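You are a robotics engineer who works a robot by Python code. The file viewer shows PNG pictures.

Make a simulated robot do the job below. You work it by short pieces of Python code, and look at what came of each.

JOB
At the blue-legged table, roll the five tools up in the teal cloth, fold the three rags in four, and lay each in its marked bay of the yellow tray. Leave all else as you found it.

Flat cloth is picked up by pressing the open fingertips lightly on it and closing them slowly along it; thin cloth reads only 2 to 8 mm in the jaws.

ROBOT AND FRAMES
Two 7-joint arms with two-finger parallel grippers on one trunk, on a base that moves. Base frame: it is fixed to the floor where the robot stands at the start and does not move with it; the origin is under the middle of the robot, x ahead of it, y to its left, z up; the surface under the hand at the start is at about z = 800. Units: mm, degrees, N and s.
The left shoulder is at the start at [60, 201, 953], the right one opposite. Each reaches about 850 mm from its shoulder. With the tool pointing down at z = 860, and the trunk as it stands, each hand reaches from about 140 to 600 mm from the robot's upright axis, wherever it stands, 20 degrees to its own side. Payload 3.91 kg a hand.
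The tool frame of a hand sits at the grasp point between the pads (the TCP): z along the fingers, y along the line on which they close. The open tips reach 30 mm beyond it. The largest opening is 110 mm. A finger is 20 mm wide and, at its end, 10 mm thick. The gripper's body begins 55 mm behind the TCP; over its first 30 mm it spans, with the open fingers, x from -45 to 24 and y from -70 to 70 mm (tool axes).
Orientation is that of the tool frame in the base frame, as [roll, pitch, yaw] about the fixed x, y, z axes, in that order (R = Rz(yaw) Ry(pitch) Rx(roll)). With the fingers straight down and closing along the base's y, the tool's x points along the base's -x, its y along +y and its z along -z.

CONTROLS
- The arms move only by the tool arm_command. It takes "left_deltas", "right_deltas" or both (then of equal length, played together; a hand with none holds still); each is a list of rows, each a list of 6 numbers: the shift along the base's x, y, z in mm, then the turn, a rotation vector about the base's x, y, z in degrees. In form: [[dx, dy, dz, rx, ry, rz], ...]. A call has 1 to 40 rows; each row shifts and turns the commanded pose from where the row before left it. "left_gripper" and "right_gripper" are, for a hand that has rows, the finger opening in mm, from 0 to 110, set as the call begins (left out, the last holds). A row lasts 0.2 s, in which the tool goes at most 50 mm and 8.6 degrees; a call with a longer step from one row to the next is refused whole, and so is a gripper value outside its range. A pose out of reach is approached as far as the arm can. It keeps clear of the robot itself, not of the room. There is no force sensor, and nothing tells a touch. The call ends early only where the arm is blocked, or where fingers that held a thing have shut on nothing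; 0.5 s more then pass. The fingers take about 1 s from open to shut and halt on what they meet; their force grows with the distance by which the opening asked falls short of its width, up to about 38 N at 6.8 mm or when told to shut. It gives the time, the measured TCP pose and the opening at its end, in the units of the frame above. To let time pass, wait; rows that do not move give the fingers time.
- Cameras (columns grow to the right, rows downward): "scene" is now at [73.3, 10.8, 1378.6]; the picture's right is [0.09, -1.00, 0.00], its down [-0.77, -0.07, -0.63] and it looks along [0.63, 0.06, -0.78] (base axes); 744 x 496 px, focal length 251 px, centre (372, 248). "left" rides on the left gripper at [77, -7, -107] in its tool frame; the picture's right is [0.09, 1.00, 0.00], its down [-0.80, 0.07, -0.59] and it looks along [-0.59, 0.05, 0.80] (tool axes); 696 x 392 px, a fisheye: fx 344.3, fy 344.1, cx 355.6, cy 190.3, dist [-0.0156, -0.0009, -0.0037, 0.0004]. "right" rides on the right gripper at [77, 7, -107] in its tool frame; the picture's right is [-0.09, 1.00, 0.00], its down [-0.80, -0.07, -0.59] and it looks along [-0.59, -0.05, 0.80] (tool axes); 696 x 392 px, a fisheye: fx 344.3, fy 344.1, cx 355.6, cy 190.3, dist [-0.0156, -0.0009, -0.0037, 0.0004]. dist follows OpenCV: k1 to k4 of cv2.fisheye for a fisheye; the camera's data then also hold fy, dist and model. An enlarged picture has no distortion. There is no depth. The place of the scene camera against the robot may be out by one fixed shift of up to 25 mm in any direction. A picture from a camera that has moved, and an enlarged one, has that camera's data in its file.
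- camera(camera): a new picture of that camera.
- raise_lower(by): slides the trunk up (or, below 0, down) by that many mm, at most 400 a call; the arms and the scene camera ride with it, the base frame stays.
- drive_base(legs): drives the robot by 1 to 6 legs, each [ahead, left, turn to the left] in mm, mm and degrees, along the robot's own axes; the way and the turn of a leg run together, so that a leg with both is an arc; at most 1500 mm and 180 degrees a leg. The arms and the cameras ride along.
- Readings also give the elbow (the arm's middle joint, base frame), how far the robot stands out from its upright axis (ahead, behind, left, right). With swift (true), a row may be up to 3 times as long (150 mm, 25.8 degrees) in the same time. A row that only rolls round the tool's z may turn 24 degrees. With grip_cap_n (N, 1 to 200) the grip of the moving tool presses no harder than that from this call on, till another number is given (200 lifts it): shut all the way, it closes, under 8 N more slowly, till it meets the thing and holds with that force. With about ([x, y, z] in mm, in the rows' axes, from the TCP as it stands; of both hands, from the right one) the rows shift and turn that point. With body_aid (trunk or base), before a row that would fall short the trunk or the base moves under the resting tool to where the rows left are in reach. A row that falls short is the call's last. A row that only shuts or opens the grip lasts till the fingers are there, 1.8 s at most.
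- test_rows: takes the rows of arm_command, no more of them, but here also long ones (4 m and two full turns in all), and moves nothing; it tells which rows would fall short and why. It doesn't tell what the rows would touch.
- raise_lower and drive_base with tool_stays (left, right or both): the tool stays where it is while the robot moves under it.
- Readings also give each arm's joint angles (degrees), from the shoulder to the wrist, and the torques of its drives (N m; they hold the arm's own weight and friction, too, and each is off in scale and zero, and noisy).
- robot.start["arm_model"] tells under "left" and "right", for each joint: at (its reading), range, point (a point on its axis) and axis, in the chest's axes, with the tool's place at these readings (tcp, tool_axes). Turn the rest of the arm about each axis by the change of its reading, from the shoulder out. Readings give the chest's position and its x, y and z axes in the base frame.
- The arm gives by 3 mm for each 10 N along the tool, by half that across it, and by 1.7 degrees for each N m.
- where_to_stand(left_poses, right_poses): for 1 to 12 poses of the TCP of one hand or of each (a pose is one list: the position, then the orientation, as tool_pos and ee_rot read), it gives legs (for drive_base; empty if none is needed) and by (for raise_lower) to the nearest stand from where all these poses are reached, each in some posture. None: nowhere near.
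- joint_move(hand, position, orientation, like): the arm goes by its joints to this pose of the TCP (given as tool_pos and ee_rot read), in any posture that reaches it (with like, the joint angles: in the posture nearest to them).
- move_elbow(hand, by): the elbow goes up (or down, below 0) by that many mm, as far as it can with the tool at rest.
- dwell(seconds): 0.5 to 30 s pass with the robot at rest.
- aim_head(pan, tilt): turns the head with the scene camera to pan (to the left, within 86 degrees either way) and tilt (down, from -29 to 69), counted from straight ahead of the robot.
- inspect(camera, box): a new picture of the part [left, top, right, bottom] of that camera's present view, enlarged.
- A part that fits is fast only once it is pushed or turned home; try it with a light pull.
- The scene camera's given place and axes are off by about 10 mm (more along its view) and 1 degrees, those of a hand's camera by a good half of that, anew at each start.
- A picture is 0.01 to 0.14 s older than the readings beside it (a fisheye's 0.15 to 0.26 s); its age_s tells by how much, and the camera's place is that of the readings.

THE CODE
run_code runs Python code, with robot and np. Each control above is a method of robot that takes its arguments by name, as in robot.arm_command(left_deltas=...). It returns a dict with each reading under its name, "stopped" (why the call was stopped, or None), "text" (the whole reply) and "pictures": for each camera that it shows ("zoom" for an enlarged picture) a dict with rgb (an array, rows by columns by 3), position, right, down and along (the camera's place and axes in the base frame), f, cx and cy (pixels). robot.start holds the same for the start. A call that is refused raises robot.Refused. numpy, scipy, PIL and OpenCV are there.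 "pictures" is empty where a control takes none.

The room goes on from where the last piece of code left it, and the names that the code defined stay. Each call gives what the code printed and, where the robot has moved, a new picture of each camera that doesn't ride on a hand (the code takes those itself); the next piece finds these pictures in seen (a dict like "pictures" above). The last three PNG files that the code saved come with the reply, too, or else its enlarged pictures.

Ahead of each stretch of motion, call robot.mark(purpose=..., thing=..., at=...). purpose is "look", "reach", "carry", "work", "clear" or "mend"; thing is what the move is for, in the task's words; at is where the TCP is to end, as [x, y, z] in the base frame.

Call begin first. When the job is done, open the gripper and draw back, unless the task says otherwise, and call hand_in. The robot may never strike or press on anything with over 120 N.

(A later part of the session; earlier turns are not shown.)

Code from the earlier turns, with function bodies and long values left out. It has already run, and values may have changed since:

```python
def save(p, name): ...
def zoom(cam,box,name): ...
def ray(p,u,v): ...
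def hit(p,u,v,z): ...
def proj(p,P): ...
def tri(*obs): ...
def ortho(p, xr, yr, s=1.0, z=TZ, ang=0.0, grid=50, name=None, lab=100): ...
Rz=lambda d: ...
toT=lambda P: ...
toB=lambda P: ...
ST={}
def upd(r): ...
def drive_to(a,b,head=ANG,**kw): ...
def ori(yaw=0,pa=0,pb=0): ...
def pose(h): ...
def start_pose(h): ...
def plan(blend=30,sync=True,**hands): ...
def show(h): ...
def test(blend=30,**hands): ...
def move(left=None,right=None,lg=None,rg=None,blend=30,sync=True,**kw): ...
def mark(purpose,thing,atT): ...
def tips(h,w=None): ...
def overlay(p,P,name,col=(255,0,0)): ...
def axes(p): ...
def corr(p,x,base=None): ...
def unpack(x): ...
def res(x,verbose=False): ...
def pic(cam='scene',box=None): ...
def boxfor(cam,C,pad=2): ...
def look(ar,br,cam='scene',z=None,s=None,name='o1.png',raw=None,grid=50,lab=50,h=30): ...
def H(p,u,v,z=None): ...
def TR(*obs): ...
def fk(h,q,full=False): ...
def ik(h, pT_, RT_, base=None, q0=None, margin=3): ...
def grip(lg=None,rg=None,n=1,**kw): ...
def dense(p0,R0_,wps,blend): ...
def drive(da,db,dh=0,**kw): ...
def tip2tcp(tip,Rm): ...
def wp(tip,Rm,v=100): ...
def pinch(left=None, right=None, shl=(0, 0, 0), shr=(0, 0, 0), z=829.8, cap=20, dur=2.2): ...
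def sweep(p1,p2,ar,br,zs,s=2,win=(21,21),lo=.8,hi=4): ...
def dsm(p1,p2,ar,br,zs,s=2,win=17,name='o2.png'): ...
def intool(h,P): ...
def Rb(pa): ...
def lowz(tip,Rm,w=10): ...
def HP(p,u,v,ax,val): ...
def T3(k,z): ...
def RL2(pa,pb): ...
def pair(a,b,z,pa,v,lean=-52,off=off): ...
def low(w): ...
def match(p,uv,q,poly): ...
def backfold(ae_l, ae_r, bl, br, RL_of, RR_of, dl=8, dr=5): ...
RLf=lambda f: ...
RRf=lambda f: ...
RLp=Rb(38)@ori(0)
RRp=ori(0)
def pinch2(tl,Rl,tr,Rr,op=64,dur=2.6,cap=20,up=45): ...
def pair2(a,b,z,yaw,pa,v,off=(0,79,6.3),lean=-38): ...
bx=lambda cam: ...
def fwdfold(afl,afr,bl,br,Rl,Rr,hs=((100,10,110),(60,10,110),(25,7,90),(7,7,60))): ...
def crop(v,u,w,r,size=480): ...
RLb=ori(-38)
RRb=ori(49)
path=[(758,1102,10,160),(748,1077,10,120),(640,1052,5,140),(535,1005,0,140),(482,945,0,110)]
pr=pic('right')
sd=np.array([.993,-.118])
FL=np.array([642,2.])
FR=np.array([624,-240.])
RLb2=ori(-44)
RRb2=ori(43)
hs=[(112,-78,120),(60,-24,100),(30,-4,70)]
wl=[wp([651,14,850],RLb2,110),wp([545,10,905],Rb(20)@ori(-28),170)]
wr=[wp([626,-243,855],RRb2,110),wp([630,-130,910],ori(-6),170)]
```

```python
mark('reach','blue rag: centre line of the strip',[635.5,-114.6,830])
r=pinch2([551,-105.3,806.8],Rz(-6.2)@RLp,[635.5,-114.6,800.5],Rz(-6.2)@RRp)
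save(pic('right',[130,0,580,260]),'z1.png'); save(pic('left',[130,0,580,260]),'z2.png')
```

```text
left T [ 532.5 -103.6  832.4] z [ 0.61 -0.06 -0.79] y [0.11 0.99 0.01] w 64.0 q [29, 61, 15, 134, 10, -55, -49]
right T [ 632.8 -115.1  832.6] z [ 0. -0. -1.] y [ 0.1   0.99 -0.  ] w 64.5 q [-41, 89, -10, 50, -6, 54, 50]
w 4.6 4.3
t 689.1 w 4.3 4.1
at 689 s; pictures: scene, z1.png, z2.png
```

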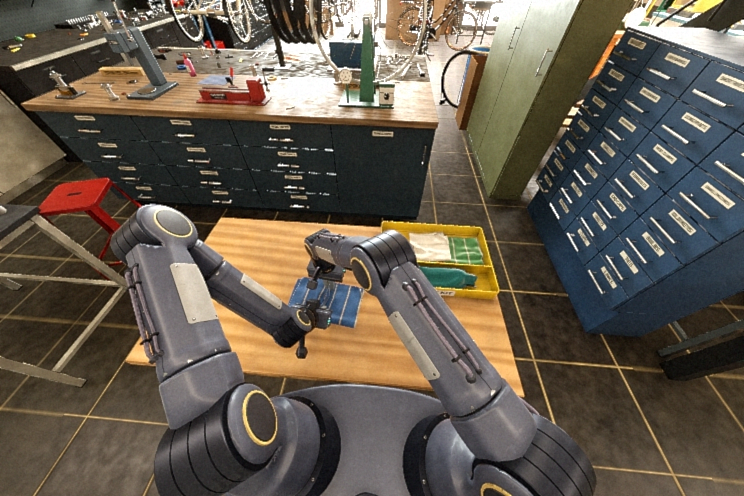

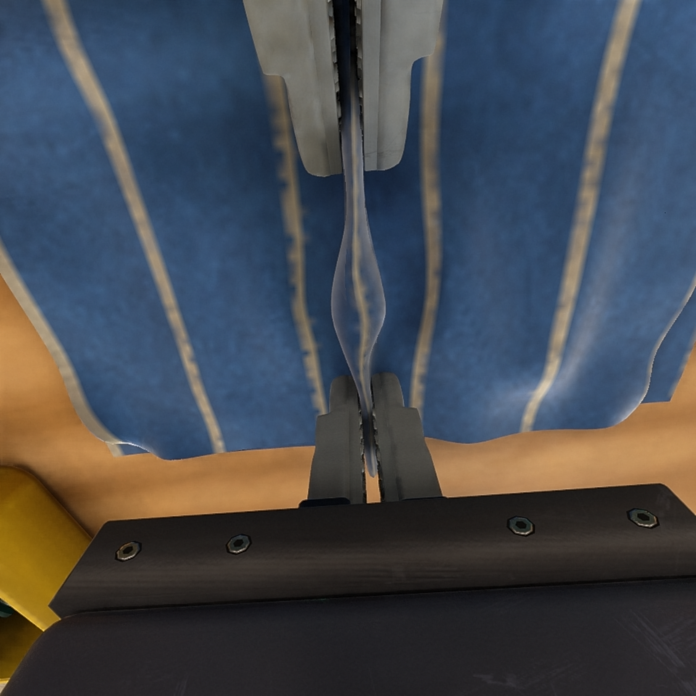

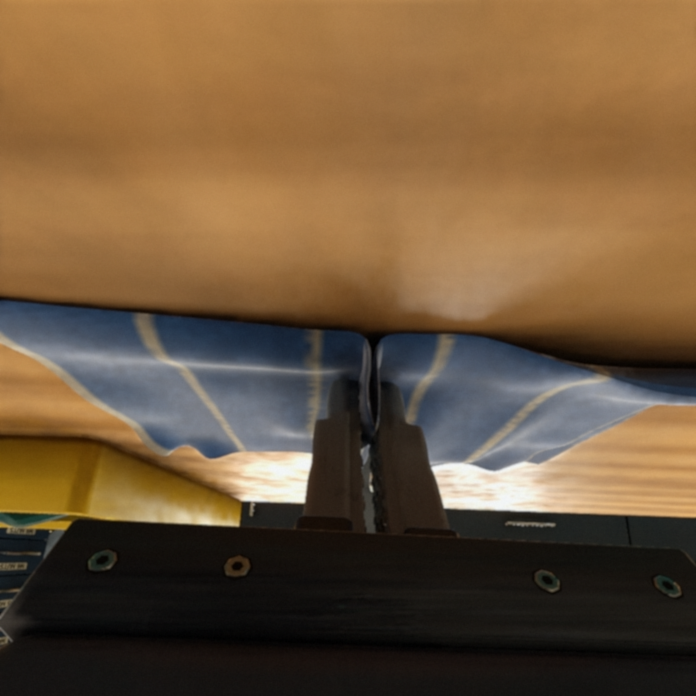

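```python
o=(0,85,6.3); bt=-420
W=[pair2(635.5,-116,870,83.8,0,80,o),pair2(642,-135,965,78,0,120,o),pair2(730,-300,1000,30,14,190,o),pair2(880,-410,995,0,48,190,o),pair2(972,-428,985,0,65,130,o),pair2(972,-428,934,0,65,90,o),
   pair2(915,-424,918,0,62,100,o),pair2(890,bt,902,0,55,90,o),pair2(848,bt,868,0,36,80,o),pair2(822,bt,849,0,28,70,o),pair2(808,bt,841,0,26,60,o)]
wl=[w[0] for w in W]; wr=[w[1] for w in W]
test(left=wl,right=wr,blend=25); print(low(wl[-1]),low(wr[-1]))
mark('work','blue rag: second fold',wr[1][0])
r=move(left=wl[:2],right=wr[:2],blend=25)
save(pic('left',[130,0,580,260]),'z3.png')
mark('carry','blue rag',wr[-1][0])
if not r['bad'] and min(ST['left_grip_width'],ST['right_grip_width'])>3:
    r=move(left=wl[2:6],right=wr[2:6],blend=25)
pr2=pic('right',[100,0,560,260]); save(pr2,'z2.png'); pl2=pic('left',[100,0,560,260]); save(pl2,'z1.png')
```

```text
38 rows: every row is in reach
[ 719. -264.  863.] [ 708. -465.  887.]
left T [ 541.4 -113.5  996.5] z [ 0.6  -0.13 -0.79] y [ 0.21  0.98 -0.  ] w 4.3 q [16, 22, 18, 140, 39, -23, -62]
right T [ 639.5 -135.5  996.1] z [ 0.  0. -1.] y [0.21 0.98 0.  ] w 4.1 q [-44, 70, -11, 55, -5, 68, 53]
left T [ 945.4 -326.1  947.7] z [ 0.71 -0.62 -0.34] y [ 0.42 -0.    0.91] w 3.8 q [8, 95, 57, 32, -19, 15, -142]
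right T [ 941.9 -429.4  947.7] z [ 0.91 -0.   -0.42] y [ 0.42 -0.    0.91] w 3.8 q [-18, 80, -34, 56, 11, -14, 96]
at 696 s; pictures: scene, z3.png, z2.png, z1.png
```

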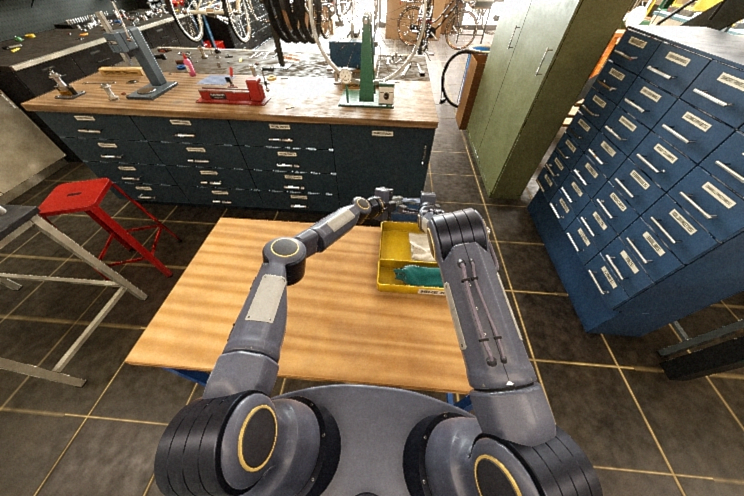

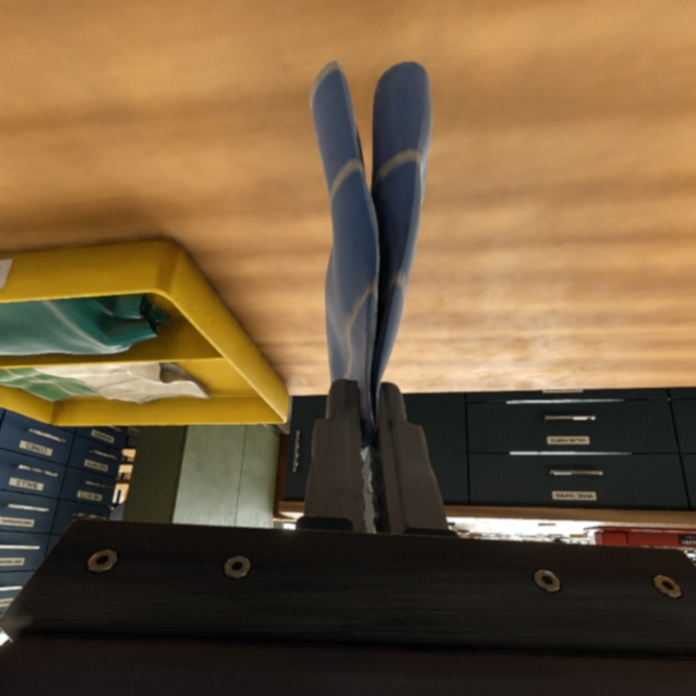

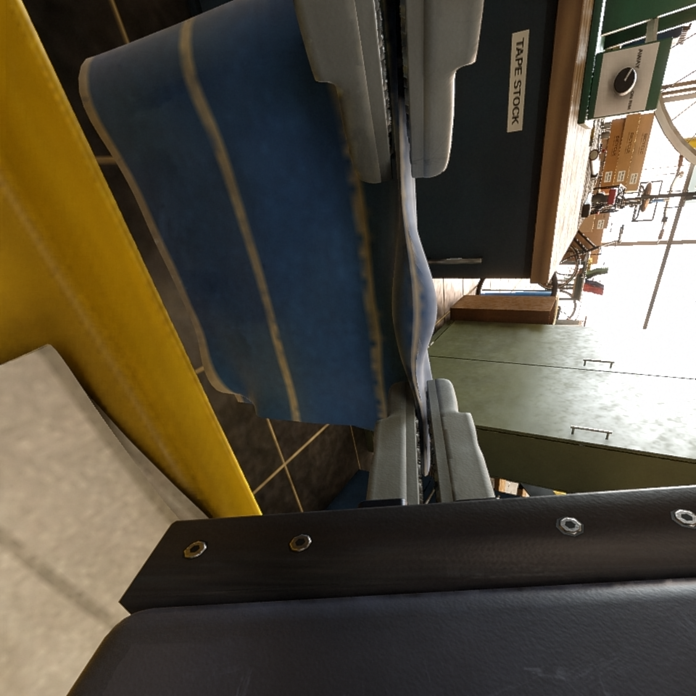

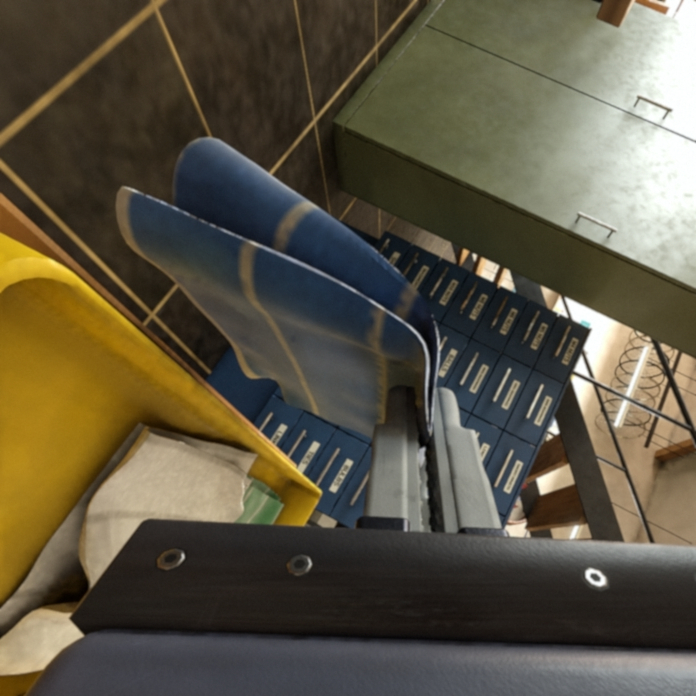

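```python
r=move(left=wl[6:],right=wr[6:],blend=15)
p=look((730,960),(-500,-240),raw='z3.png',h=80,name=None)
pr2=pic('right',[130,0,560,260]); save(pr2,'z2.png'); pl2=pic('left',[100,0,560,260]); save(pl2,'z1.png')
```

```text
left T [ 794.6 -317.4  869.2] z [ 0.34 -0.62 -0.71] y [ 0.9  -0.    0.44] w 3.8 q [6, 77, 22, 64, 1, 20, -108]
right T [ 792.7 -421.   868.9] z [ 0.44 -0.   -0.9 ] y [ 0.9  -0.    0.44] w 3.8 q [-21, 70, -29, 74, 8, 16, 94]
at 701 s; pictures: scene, z3.png, z2.png, z1.png
```

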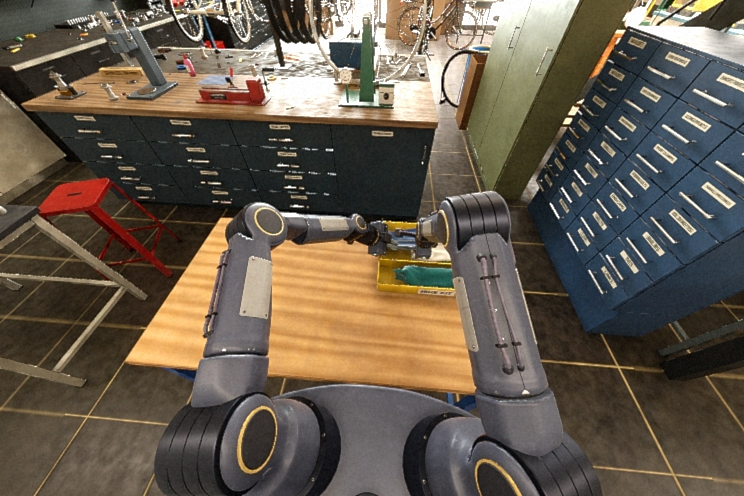

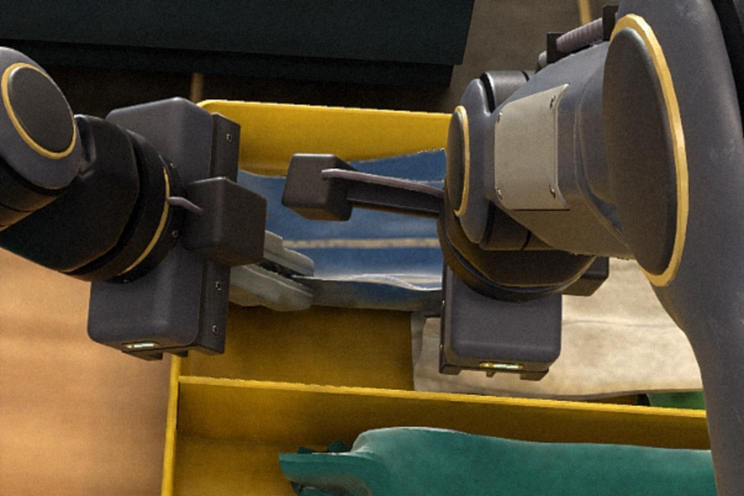

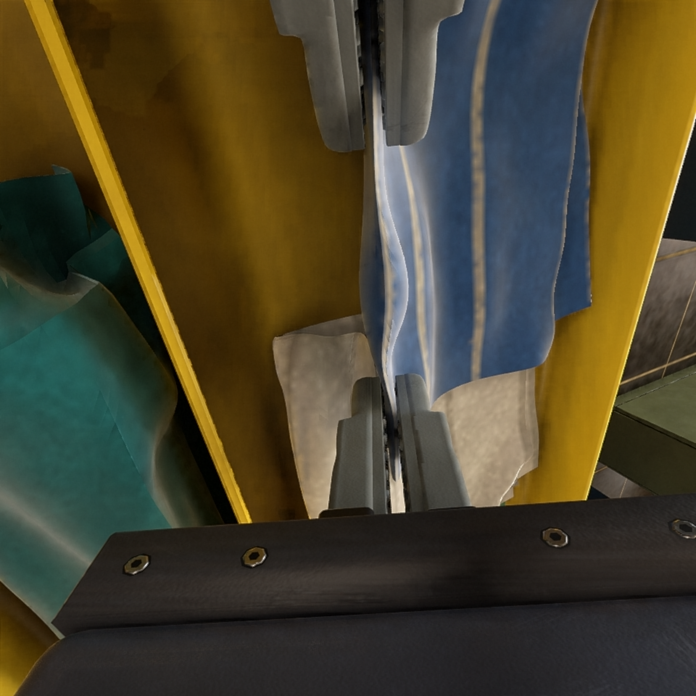

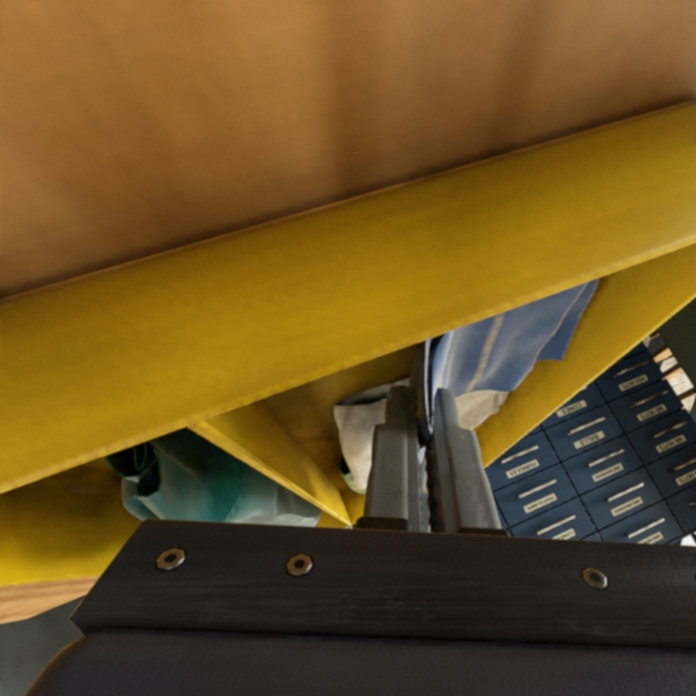

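```python
w=pair2(800,bt,840,0,25,50,o); print(low(w[0]))
r=move(left=[w[0]],right=[w[1]])
mark('clear','blue rag',[540,-600,1040])
grip(lg=24,rg=24,n=2)
W=[pair2(780,bt,852,0,25,60,o),pair2(764,bt,890,0,22,120,o)]
wl=[w[0] for w in W]+[wp([640,-170,980],Rb(10)@ori(-70,0,-20),200),wp([520,0,1020],ori(-45),200)]
wr=[w[1] for w in W]+[wp([660,-500,980],Rb(8)@ori(-70),200),wp([530,-620,1020],ori(-45),200)]
r=move(left=wl,right=wr,blend=25)
p=look((620,960),(-690,-260),raw='z1.png',h=50,grid=20,lab=40,z=815)
save(pic('right'),'z2.png')
```

```text
[ 712. -264.  863.]
left T [ 788.  -317.6  868.9] z [ 0.33 -0.62 -0.71] y [ 0.9  -0.    0.43] w 3.8 q [6, 76, 22, 66, 1, 20, -108]
right T [ 784.9 -421.1  868.3] z [ 0.42  0.   -0.91] y [0.91 0.   0.42] w 3.8 q [-22, 70, -29, 75, 8, 17, 94]
t 702.8 w 24.0 24.0
left T [ 5.2050e+02 -4.0000e-01  1.0516e+03] z [-0.  0. -1.] y [ 0.71  0.7  -0.  ] w 24.0 q [-14, 15, -26, 113, -17, 51, -46]
right T [ 528.2 -622.1 1051.8] z [ 0.  0. -1.] y [0.71 0.71 0.  ] w 24.0 q [-10, 16, -27, 109, -16, 52, 38]
at 707 s; pictures: scene, z1.png, o1.png, z2.png
```

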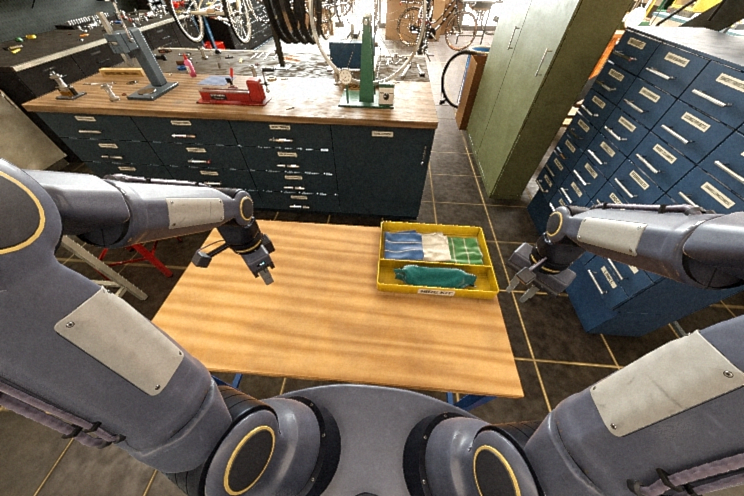

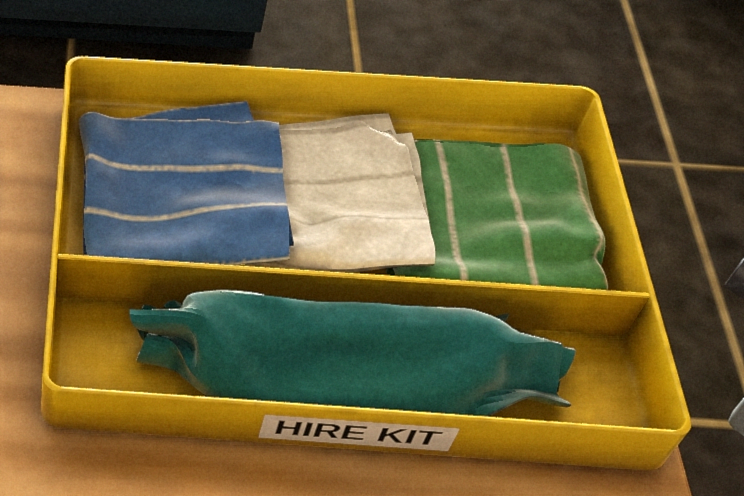

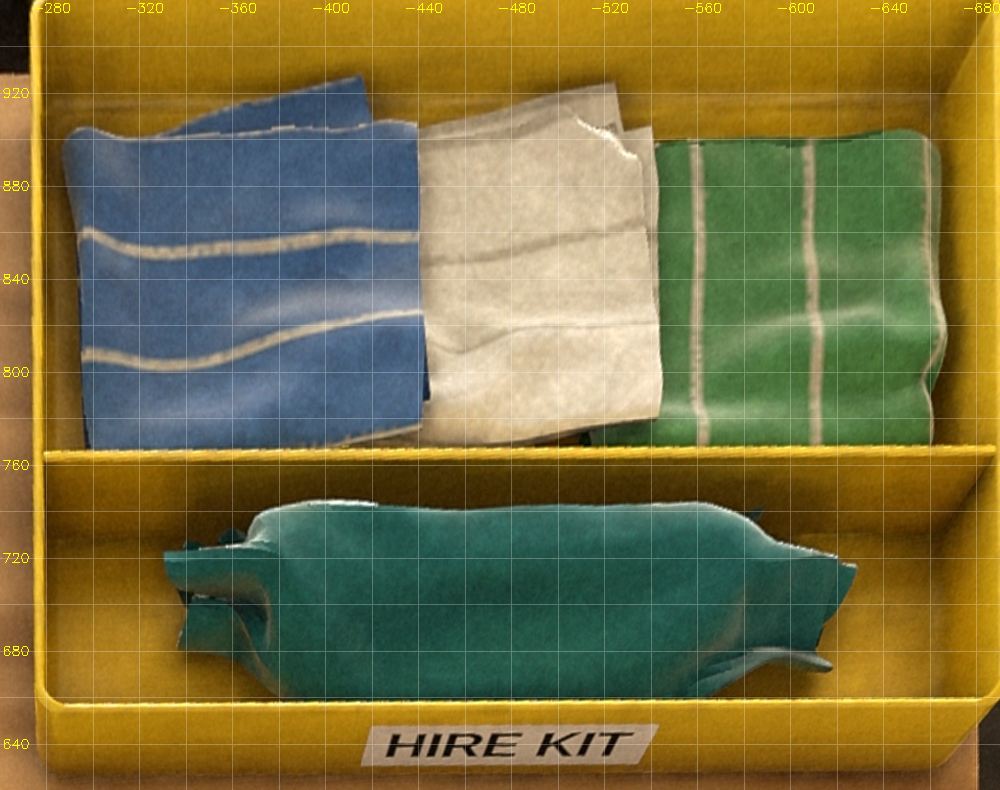

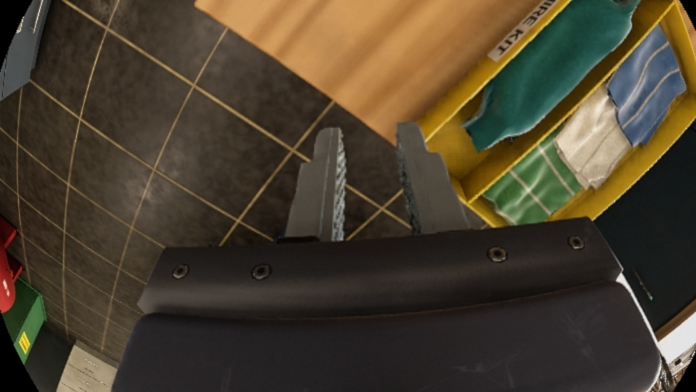

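```python
mark('clear','hands',pose('right')[0])
grip(lg=70,rg=70,n=2,grip_cap_n=200)
upd(robot.dwell(seconds=2))
ps=look((740,940),(-680,-270),raw='z1.png',h=45,name=None,z=803)
pr=look((630,940),(-680,-270),cam='right',raw='z2.png',h=45,name=None,z=803)
pl=look((630,940),(-680,-270),cam='left',raw='z3.png',h=45,name=None,z=803)
```

```text
t 708.7 w 70.2 69.9
at 711 s; pictures: scene, z1.png, z2.png, z3.png
```

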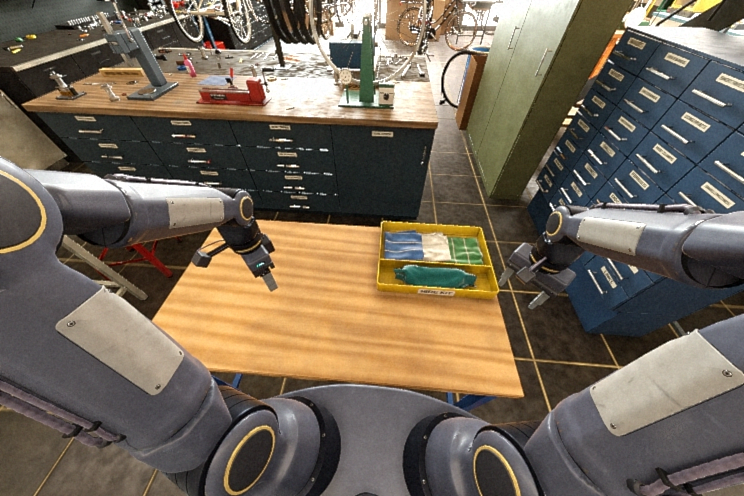

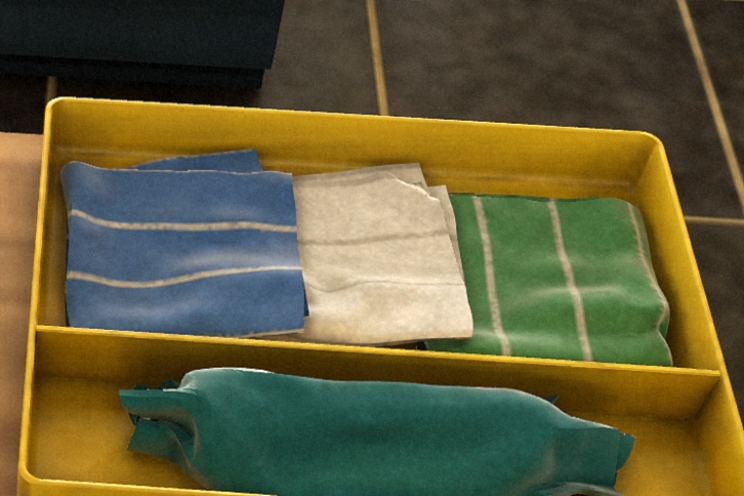

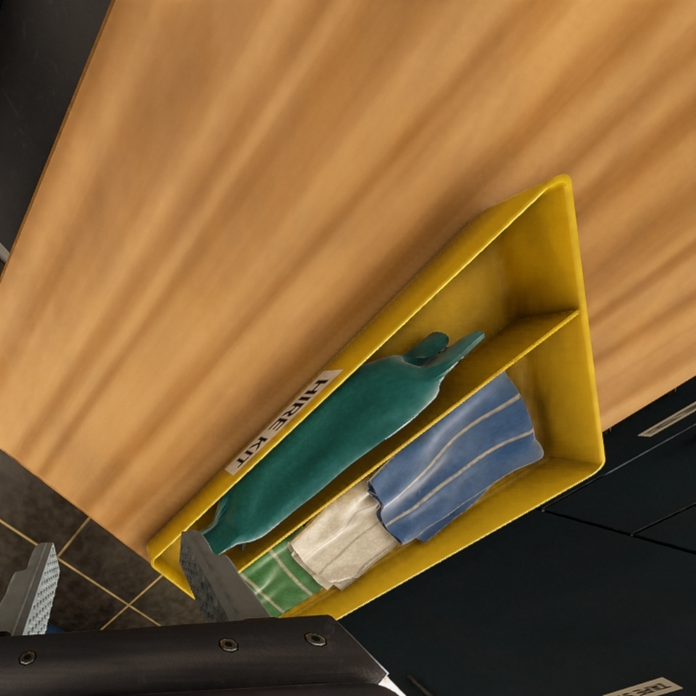

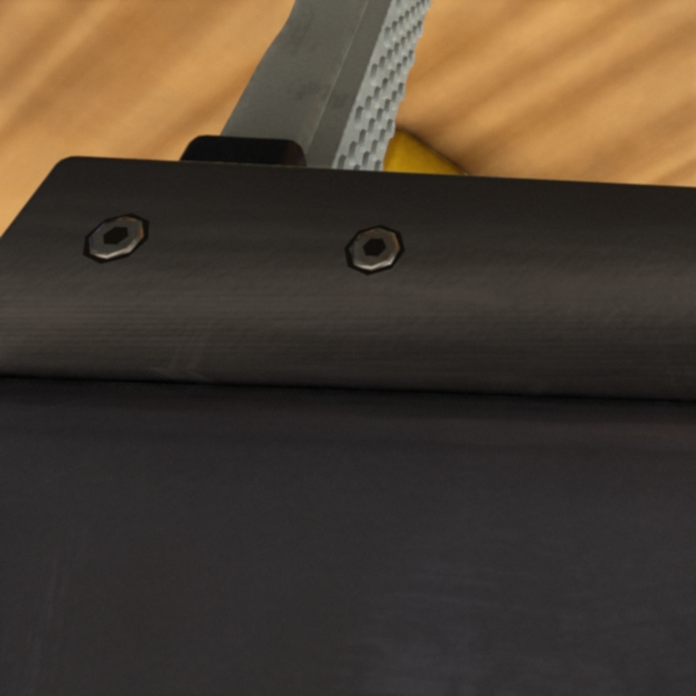

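```python
pr=pic('right',boxfor('right',np.array([[750,-380,803],[930,-380,803],[750,-560,845],[930,-560,845]]))); save(pr,'z1.png')
for nm,pts in[('blue',[(63,165),(292,174),(304,330),(66,325)]),('white',[(300,176),(447,186),(472,337)]),('green',[(452,193),(640,203),(672,362)])]:
    print(nm,[H(ps,u,v,815)[:2] for u,v in pts])
```

```text
blue [array([ 900.6, -288.3]), array([ 906.3, -439.9]), array([ 776.4, -441.7]), array([ 767.3, -297.1])]
white [array([ 905. , -445.1]), array([ 904.7, -541.4]), array([ 780.2, -543.3])]
green [array([ 898.7, -544. ]), array([ 901. , -665.8]), array([ 772. , -661.1])]
at 711 s; pictures: z1.png
```

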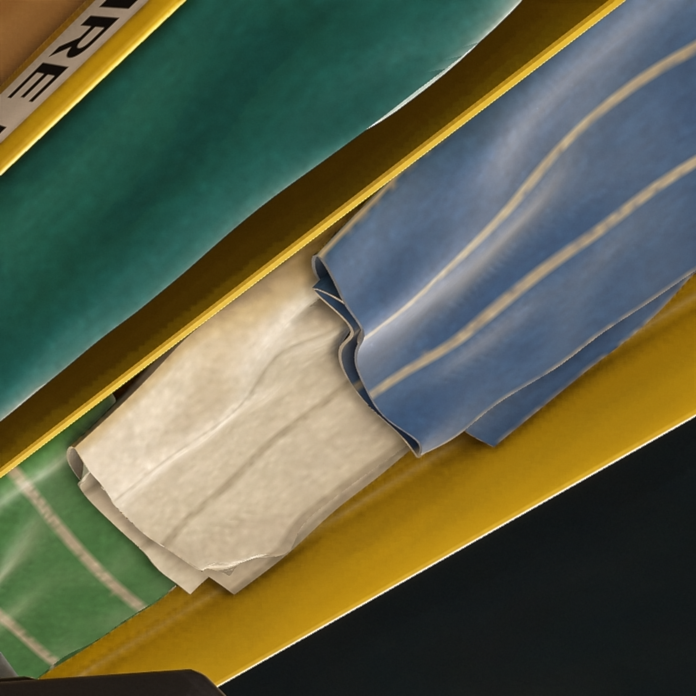

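```python
print(TR((ps,302,268),(pr,361,342)),TR((ps,297,229),(pr,372,393)),TR((ps,292,174),(pr,421,455)),TR((ps,304,330),(pr,318,256)),TR((ps,255,150),(pr,495,446)))
print('white',TR((ps,472,337),(pr,73,448)))
```

```text
(array([ 815.1, -440.3,  828.9]), [0.9, 0.9]) (array([ 857.6, -441. ,  816. ]), [0.3, 0.3]) (array([ 903.1, -439.4,  819.3]), [0.7, 0.7]) (array([ 764.7, -438.7,  830.9]), [0.6, 0.6]) (array([ 924.6, -416.1,  818.1]), [1.1, 1.1])
white (array([ 769. , -538.5,  830.3]), [0.7, 0.7])
at 711 s; pictures: none, as the robot has not moved
```

Request:
hand_in()

```text
Handed in.
```

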